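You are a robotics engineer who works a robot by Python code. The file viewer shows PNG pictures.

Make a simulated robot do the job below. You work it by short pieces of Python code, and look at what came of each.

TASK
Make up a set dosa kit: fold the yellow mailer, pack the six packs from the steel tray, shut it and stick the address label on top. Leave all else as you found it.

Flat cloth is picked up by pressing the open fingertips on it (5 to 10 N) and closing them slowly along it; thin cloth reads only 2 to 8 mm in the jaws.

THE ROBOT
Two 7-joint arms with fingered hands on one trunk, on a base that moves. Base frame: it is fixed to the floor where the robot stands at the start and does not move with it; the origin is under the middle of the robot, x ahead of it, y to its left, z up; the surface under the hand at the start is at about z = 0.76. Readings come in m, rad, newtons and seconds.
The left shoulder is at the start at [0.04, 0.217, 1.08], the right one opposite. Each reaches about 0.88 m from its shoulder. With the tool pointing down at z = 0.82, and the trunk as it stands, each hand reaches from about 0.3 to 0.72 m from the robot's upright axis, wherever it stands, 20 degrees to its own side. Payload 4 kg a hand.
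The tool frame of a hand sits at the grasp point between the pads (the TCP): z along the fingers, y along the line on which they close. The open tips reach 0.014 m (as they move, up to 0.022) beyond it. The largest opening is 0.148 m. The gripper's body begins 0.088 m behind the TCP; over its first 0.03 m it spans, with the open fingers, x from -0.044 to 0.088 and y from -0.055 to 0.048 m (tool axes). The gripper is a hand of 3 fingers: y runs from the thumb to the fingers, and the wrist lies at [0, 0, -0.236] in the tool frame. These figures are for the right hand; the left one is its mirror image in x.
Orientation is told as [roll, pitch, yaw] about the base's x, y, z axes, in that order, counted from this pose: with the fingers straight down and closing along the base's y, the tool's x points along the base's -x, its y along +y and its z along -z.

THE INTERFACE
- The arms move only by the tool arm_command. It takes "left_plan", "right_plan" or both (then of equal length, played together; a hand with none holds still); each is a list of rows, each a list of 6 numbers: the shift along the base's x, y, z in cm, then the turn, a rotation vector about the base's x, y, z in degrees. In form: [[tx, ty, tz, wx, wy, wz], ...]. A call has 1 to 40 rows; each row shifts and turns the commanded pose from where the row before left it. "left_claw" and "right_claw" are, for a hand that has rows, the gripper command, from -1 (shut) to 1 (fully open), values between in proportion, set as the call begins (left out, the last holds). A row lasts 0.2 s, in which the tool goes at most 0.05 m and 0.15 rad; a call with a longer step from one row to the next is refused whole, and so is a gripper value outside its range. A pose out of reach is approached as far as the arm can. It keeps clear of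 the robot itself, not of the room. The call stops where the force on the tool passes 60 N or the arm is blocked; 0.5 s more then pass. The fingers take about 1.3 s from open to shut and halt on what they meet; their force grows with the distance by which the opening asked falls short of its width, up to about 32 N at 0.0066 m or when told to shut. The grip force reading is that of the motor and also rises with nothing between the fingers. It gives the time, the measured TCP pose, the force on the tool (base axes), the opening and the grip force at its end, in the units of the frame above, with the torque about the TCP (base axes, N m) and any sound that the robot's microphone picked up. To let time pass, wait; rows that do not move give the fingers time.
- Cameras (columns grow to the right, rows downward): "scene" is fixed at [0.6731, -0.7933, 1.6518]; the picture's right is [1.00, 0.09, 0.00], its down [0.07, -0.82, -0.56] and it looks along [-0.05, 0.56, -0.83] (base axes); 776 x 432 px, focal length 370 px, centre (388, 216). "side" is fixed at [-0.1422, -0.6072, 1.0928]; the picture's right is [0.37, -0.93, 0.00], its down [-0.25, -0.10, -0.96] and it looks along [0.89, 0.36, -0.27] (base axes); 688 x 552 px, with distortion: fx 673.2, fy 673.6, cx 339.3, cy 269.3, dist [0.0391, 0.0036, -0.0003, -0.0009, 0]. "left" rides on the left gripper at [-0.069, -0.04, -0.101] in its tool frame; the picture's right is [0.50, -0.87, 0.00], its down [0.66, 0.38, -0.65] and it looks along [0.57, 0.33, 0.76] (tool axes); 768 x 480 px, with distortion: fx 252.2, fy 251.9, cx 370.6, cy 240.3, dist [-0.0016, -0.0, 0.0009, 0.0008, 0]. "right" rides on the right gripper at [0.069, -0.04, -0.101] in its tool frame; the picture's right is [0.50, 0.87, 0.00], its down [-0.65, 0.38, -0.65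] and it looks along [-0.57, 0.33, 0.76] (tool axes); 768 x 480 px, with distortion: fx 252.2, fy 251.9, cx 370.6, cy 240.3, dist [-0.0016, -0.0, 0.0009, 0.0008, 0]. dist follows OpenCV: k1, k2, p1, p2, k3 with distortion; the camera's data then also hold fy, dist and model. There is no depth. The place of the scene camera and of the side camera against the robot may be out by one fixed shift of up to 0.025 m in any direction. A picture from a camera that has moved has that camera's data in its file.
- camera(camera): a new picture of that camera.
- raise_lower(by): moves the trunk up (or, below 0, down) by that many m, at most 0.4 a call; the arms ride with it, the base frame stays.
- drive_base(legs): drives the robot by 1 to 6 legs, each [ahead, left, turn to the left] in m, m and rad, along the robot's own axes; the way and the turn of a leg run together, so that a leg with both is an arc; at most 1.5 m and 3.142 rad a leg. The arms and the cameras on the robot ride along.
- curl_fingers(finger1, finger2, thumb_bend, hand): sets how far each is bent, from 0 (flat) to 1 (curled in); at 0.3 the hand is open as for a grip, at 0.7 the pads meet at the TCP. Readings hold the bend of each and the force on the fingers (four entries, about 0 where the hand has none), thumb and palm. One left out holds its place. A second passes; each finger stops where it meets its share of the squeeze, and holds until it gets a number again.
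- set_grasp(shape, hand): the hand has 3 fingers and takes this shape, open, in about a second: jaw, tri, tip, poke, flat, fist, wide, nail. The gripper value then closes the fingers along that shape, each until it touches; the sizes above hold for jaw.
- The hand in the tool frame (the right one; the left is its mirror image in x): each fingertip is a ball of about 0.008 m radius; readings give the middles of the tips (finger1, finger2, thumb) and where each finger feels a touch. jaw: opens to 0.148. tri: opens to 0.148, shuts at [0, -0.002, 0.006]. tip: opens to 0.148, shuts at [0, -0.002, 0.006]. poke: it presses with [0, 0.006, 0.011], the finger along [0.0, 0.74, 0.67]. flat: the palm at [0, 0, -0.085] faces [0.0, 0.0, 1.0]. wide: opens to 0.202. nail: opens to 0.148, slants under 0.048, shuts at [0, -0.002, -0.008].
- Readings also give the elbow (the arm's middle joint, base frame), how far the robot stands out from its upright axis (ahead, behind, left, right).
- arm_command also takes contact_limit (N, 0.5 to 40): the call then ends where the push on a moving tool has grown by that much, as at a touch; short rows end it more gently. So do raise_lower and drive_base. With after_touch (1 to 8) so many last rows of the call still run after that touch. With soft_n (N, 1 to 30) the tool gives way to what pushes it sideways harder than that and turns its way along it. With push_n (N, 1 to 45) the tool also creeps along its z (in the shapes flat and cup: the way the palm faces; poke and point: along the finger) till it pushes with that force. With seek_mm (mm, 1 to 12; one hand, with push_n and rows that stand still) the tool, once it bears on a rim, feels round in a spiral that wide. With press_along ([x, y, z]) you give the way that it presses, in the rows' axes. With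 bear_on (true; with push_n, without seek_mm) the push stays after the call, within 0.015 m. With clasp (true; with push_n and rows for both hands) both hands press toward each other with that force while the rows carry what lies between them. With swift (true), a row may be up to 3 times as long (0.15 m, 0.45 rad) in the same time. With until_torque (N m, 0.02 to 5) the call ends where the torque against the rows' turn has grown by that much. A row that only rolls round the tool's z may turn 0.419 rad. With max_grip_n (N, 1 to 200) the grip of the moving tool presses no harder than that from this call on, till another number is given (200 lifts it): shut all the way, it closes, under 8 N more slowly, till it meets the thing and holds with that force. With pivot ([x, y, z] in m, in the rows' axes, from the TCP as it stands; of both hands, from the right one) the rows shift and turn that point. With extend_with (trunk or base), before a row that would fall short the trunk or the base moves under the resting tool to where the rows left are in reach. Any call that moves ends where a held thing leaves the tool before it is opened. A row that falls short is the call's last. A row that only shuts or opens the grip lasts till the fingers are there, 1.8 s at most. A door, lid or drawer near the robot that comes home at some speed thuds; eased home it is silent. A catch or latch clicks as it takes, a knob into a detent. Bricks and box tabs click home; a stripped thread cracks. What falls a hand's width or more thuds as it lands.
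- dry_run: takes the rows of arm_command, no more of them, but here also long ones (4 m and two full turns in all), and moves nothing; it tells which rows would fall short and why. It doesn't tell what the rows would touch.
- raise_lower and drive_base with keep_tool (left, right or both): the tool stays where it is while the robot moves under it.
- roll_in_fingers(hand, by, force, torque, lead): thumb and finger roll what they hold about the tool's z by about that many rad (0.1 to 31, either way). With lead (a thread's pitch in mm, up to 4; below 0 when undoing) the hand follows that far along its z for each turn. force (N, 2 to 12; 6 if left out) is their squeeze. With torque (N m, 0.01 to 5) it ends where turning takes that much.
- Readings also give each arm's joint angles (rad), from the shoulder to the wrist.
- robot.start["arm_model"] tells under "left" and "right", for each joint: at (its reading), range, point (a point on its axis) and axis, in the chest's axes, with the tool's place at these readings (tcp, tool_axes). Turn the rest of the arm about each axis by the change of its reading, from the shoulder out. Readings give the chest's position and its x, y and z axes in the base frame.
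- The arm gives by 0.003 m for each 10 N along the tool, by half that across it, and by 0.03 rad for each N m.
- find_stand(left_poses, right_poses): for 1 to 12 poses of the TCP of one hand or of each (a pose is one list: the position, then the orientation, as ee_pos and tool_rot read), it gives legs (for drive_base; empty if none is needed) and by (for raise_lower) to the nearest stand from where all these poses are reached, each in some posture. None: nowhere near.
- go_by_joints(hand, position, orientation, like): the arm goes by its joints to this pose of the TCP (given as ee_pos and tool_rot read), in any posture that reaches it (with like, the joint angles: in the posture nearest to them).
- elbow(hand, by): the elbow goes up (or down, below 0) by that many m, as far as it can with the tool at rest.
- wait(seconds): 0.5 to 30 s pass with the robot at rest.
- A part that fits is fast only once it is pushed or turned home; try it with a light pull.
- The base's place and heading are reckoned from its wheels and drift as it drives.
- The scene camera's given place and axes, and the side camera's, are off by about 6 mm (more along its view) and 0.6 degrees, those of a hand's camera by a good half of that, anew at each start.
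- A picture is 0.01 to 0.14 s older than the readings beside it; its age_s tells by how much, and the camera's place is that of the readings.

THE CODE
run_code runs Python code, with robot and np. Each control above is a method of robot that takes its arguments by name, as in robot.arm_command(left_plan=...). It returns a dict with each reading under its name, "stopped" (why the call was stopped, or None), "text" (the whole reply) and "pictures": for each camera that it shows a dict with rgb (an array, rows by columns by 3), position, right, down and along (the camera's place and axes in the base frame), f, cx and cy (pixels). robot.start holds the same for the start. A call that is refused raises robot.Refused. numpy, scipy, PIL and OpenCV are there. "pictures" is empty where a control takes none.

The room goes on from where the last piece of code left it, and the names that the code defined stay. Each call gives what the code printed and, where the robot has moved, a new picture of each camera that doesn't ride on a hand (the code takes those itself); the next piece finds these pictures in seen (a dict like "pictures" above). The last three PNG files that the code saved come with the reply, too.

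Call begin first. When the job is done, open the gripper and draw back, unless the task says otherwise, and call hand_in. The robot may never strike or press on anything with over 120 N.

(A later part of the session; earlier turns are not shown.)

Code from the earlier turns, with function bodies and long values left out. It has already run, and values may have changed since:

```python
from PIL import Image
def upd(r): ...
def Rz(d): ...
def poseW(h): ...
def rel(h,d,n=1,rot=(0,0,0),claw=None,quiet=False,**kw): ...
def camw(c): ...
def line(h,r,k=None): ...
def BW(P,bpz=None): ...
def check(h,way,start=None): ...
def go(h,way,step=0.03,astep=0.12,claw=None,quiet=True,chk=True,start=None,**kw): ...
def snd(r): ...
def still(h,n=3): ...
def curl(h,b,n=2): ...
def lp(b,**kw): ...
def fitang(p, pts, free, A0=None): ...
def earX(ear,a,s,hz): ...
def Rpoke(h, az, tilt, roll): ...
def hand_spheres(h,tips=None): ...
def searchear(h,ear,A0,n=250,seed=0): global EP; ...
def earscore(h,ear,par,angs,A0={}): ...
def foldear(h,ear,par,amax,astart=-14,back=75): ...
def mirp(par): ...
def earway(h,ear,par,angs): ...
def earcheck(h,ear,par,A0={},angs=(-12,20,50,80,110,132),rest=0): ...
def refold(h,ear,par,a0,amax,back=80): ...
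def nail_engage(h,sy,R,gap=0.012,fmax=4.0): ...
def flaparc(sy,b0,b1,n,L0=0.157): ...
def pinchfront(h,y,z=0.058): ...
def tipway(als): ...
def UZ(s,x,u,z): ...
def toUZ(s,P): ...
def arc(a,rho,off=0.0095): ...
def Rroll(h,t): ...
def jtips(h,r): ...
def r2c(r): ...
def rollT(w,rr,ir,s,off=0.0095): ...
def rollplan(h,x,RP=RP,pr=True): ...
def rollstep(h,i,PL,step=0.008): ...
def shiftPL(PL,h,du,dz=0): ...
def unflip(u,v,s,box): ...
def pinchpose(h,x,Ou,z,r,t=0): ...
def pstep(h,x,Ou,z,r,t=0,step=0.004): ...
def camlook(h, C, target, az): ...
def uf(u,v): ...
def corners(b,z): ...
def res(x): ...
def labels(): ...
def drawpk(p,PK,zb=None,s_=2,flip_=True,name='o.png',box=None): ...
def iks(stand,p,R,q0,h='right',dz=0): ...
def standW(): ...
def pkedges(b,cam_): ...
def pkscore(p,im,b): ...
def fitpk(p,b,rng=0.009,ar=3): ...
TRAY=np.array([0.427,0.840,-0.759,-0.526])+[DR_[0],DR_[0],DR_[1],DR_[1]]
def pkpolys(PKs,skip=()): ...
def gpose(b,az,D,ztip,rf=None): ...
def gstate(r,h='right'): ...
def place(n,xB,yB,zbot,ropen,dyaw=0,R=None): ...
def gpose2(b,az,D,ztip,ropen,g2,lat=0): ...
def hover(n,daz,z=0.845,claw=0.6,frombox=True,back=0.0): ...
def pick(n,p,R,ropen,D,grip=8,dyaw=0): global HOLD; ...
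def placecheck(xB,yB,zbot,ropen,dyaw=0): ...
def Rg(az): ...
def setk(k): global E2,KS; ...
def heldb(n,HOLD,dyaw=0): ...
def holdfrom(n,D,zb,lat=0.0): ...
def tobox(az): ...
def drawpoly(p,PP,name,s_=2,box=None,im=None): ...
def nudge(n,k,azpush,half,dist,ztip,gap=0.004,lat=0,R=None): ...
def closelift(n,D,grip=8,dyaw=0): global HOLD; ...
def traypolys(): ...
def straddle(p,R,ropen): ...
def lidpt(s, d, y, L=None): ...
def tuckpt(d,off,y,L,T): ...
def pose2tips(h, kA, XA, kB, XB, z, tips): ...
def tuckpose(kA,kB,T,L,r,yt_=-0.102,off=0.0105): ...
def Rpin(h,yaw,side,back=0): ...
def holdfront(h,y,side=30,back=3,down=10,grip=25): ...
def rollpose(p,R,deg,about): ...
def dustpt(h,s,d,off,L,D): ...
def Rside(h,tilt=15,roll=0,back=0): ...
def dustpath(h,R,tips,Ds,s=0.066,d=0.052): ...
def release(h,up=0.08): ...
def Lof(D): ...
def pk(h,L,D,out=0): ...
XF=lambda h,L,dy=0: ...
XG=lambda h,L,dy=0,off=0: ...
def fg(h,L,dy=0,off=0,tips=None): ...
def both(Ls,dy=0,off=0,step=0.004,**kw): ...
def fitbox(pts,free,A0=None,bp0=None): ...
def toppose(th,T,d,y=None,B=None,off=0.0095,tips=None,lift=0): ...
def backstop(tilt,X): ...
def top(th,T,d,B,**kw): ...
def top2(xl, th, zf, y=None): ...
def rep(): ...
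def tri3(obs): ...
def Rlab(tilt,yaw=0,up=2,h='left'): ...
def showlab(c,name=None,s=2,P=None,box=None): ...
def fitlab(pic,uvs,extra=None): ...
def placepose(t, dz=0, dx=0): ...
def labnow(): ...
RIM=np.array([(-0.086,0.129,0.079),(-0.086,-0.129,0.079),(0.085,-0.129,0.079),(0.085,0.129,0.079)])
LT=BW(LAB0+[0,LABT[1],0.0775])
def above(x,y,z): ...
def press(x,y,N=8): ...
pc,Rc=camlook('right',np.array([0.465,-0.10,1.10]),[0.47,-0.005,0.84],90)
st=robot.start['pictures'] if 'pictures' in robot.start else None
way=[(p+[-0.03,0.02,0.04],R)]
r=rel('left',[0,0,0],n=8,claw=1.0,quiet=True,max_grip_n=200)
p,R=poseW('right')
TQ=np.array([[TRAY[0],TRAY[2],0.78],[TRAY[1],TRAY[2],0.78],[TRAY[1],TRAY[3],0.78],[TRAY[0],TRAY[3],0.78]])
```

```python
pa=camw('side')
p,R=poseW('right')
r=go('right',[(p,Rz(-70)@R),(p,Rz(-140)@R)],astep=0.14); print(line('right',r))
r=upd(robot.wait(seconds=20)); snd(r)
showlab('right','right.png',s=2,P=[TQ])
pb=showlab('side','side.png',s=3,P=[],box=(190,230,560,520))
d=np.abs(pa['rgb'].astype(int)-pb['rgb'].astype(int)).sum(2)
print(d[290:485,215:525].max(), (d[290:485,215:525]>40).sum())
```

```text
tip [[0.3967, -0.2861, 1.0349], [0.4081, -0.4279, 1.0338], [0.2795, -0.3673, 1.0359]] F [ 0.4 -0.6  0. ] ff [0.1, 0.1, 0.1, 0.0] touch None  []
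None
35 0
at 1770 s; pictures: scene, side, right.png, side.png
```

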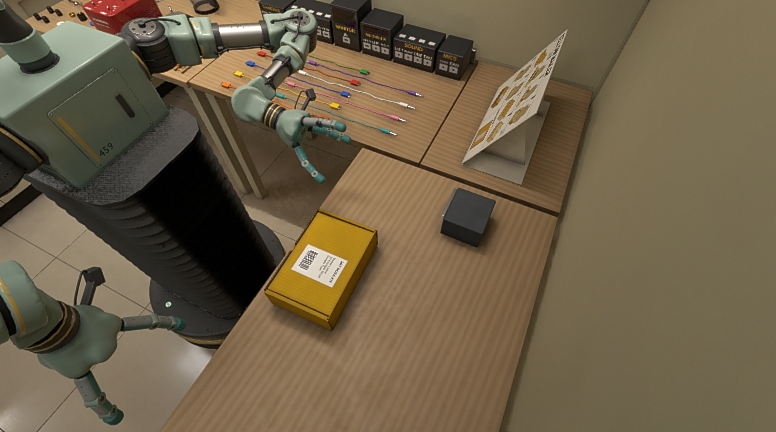

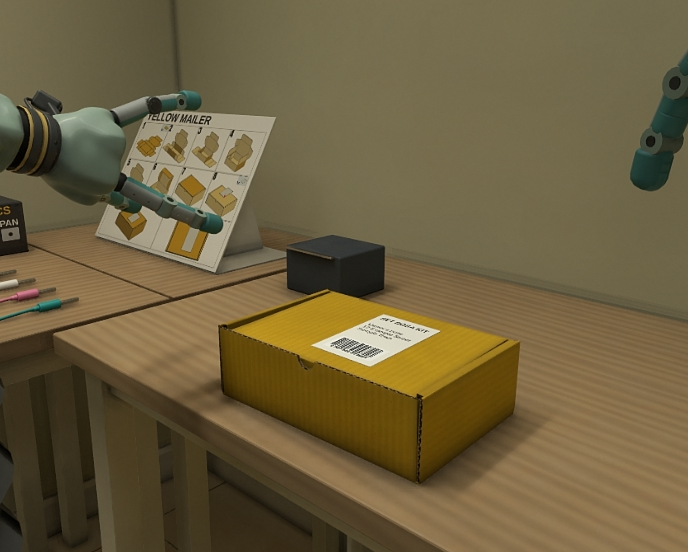

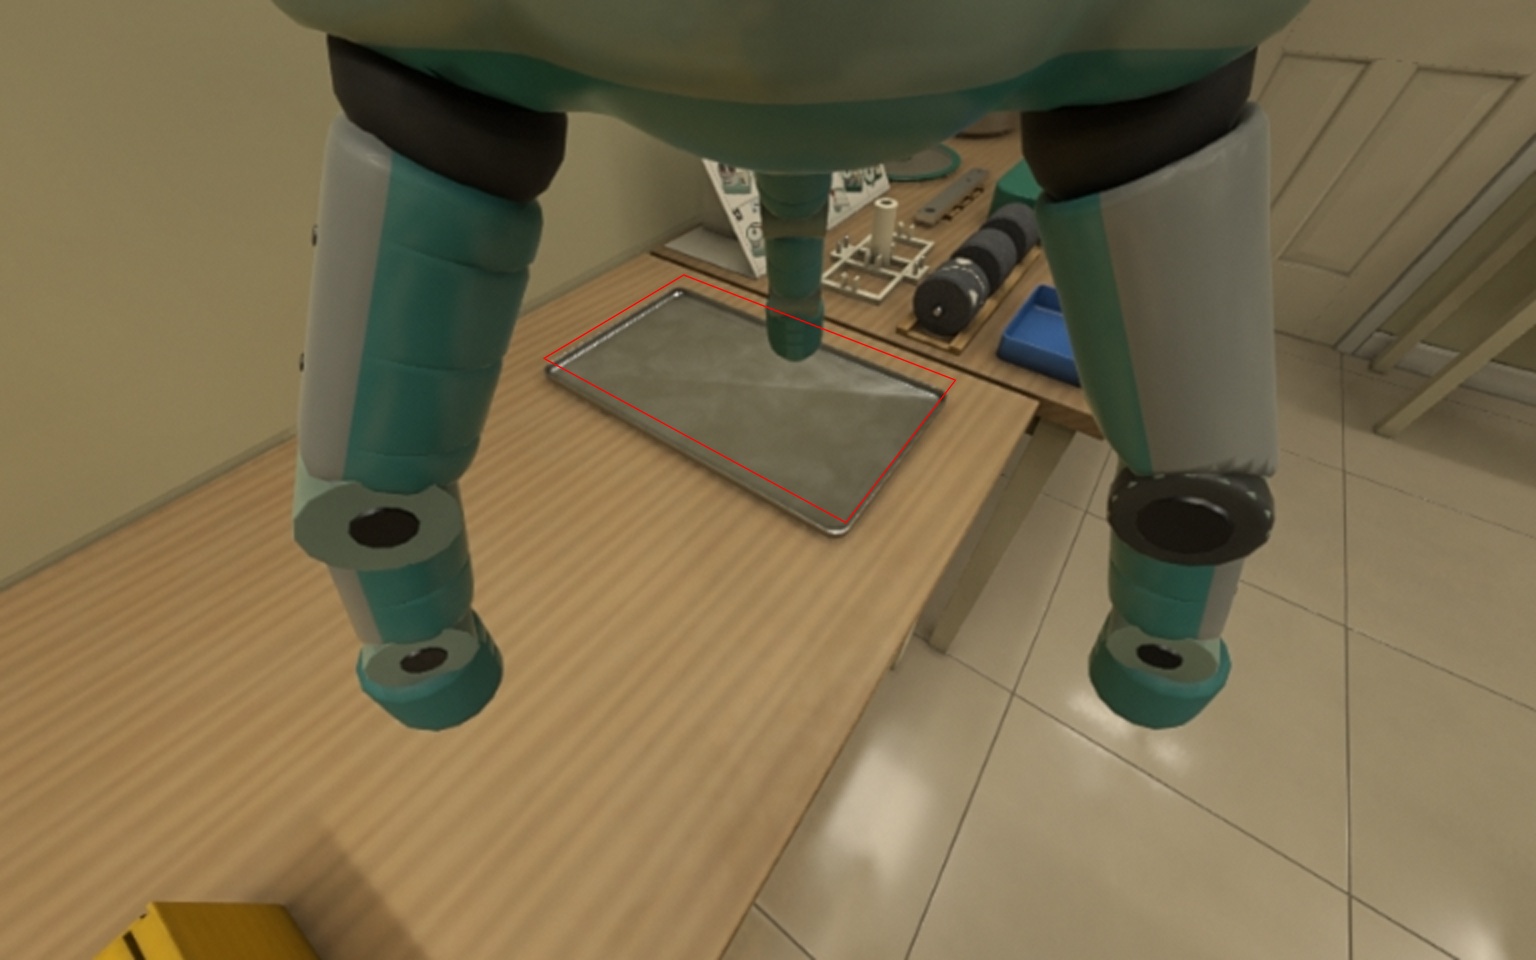

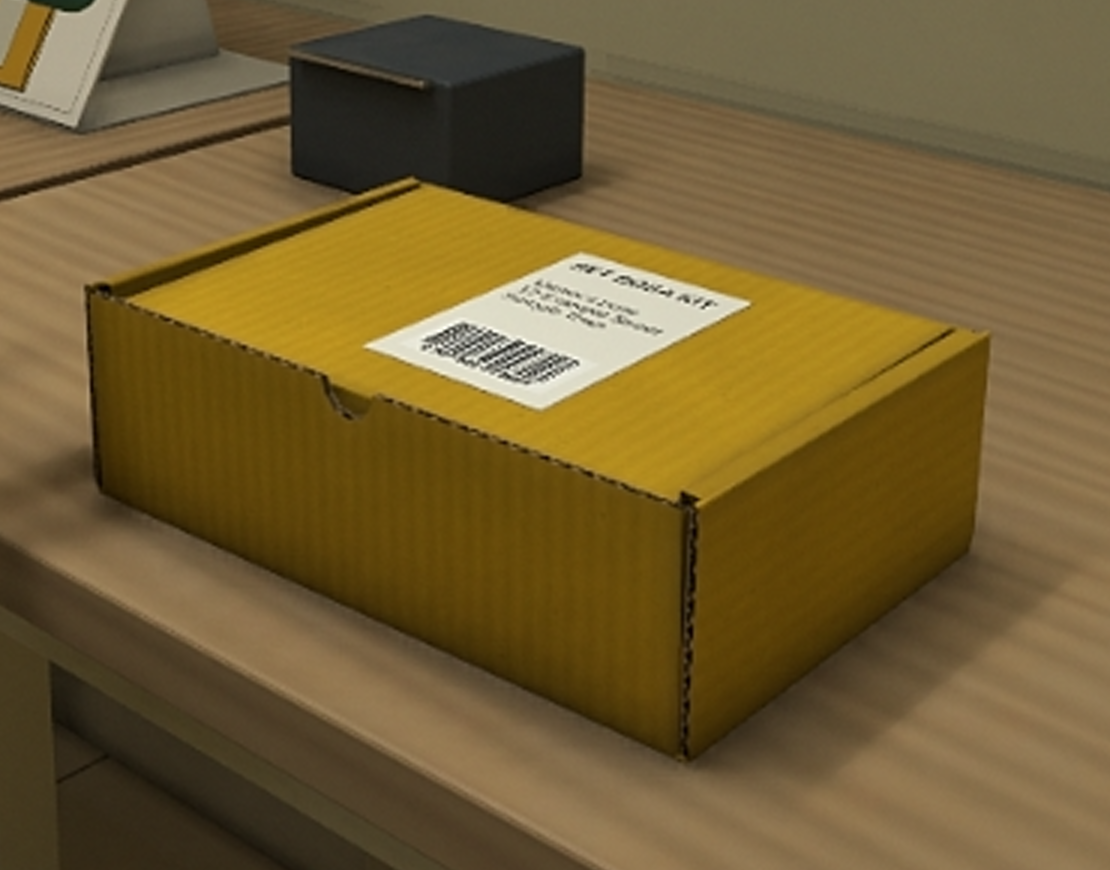

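Request:
hand_in()

```text
Handed in.
```

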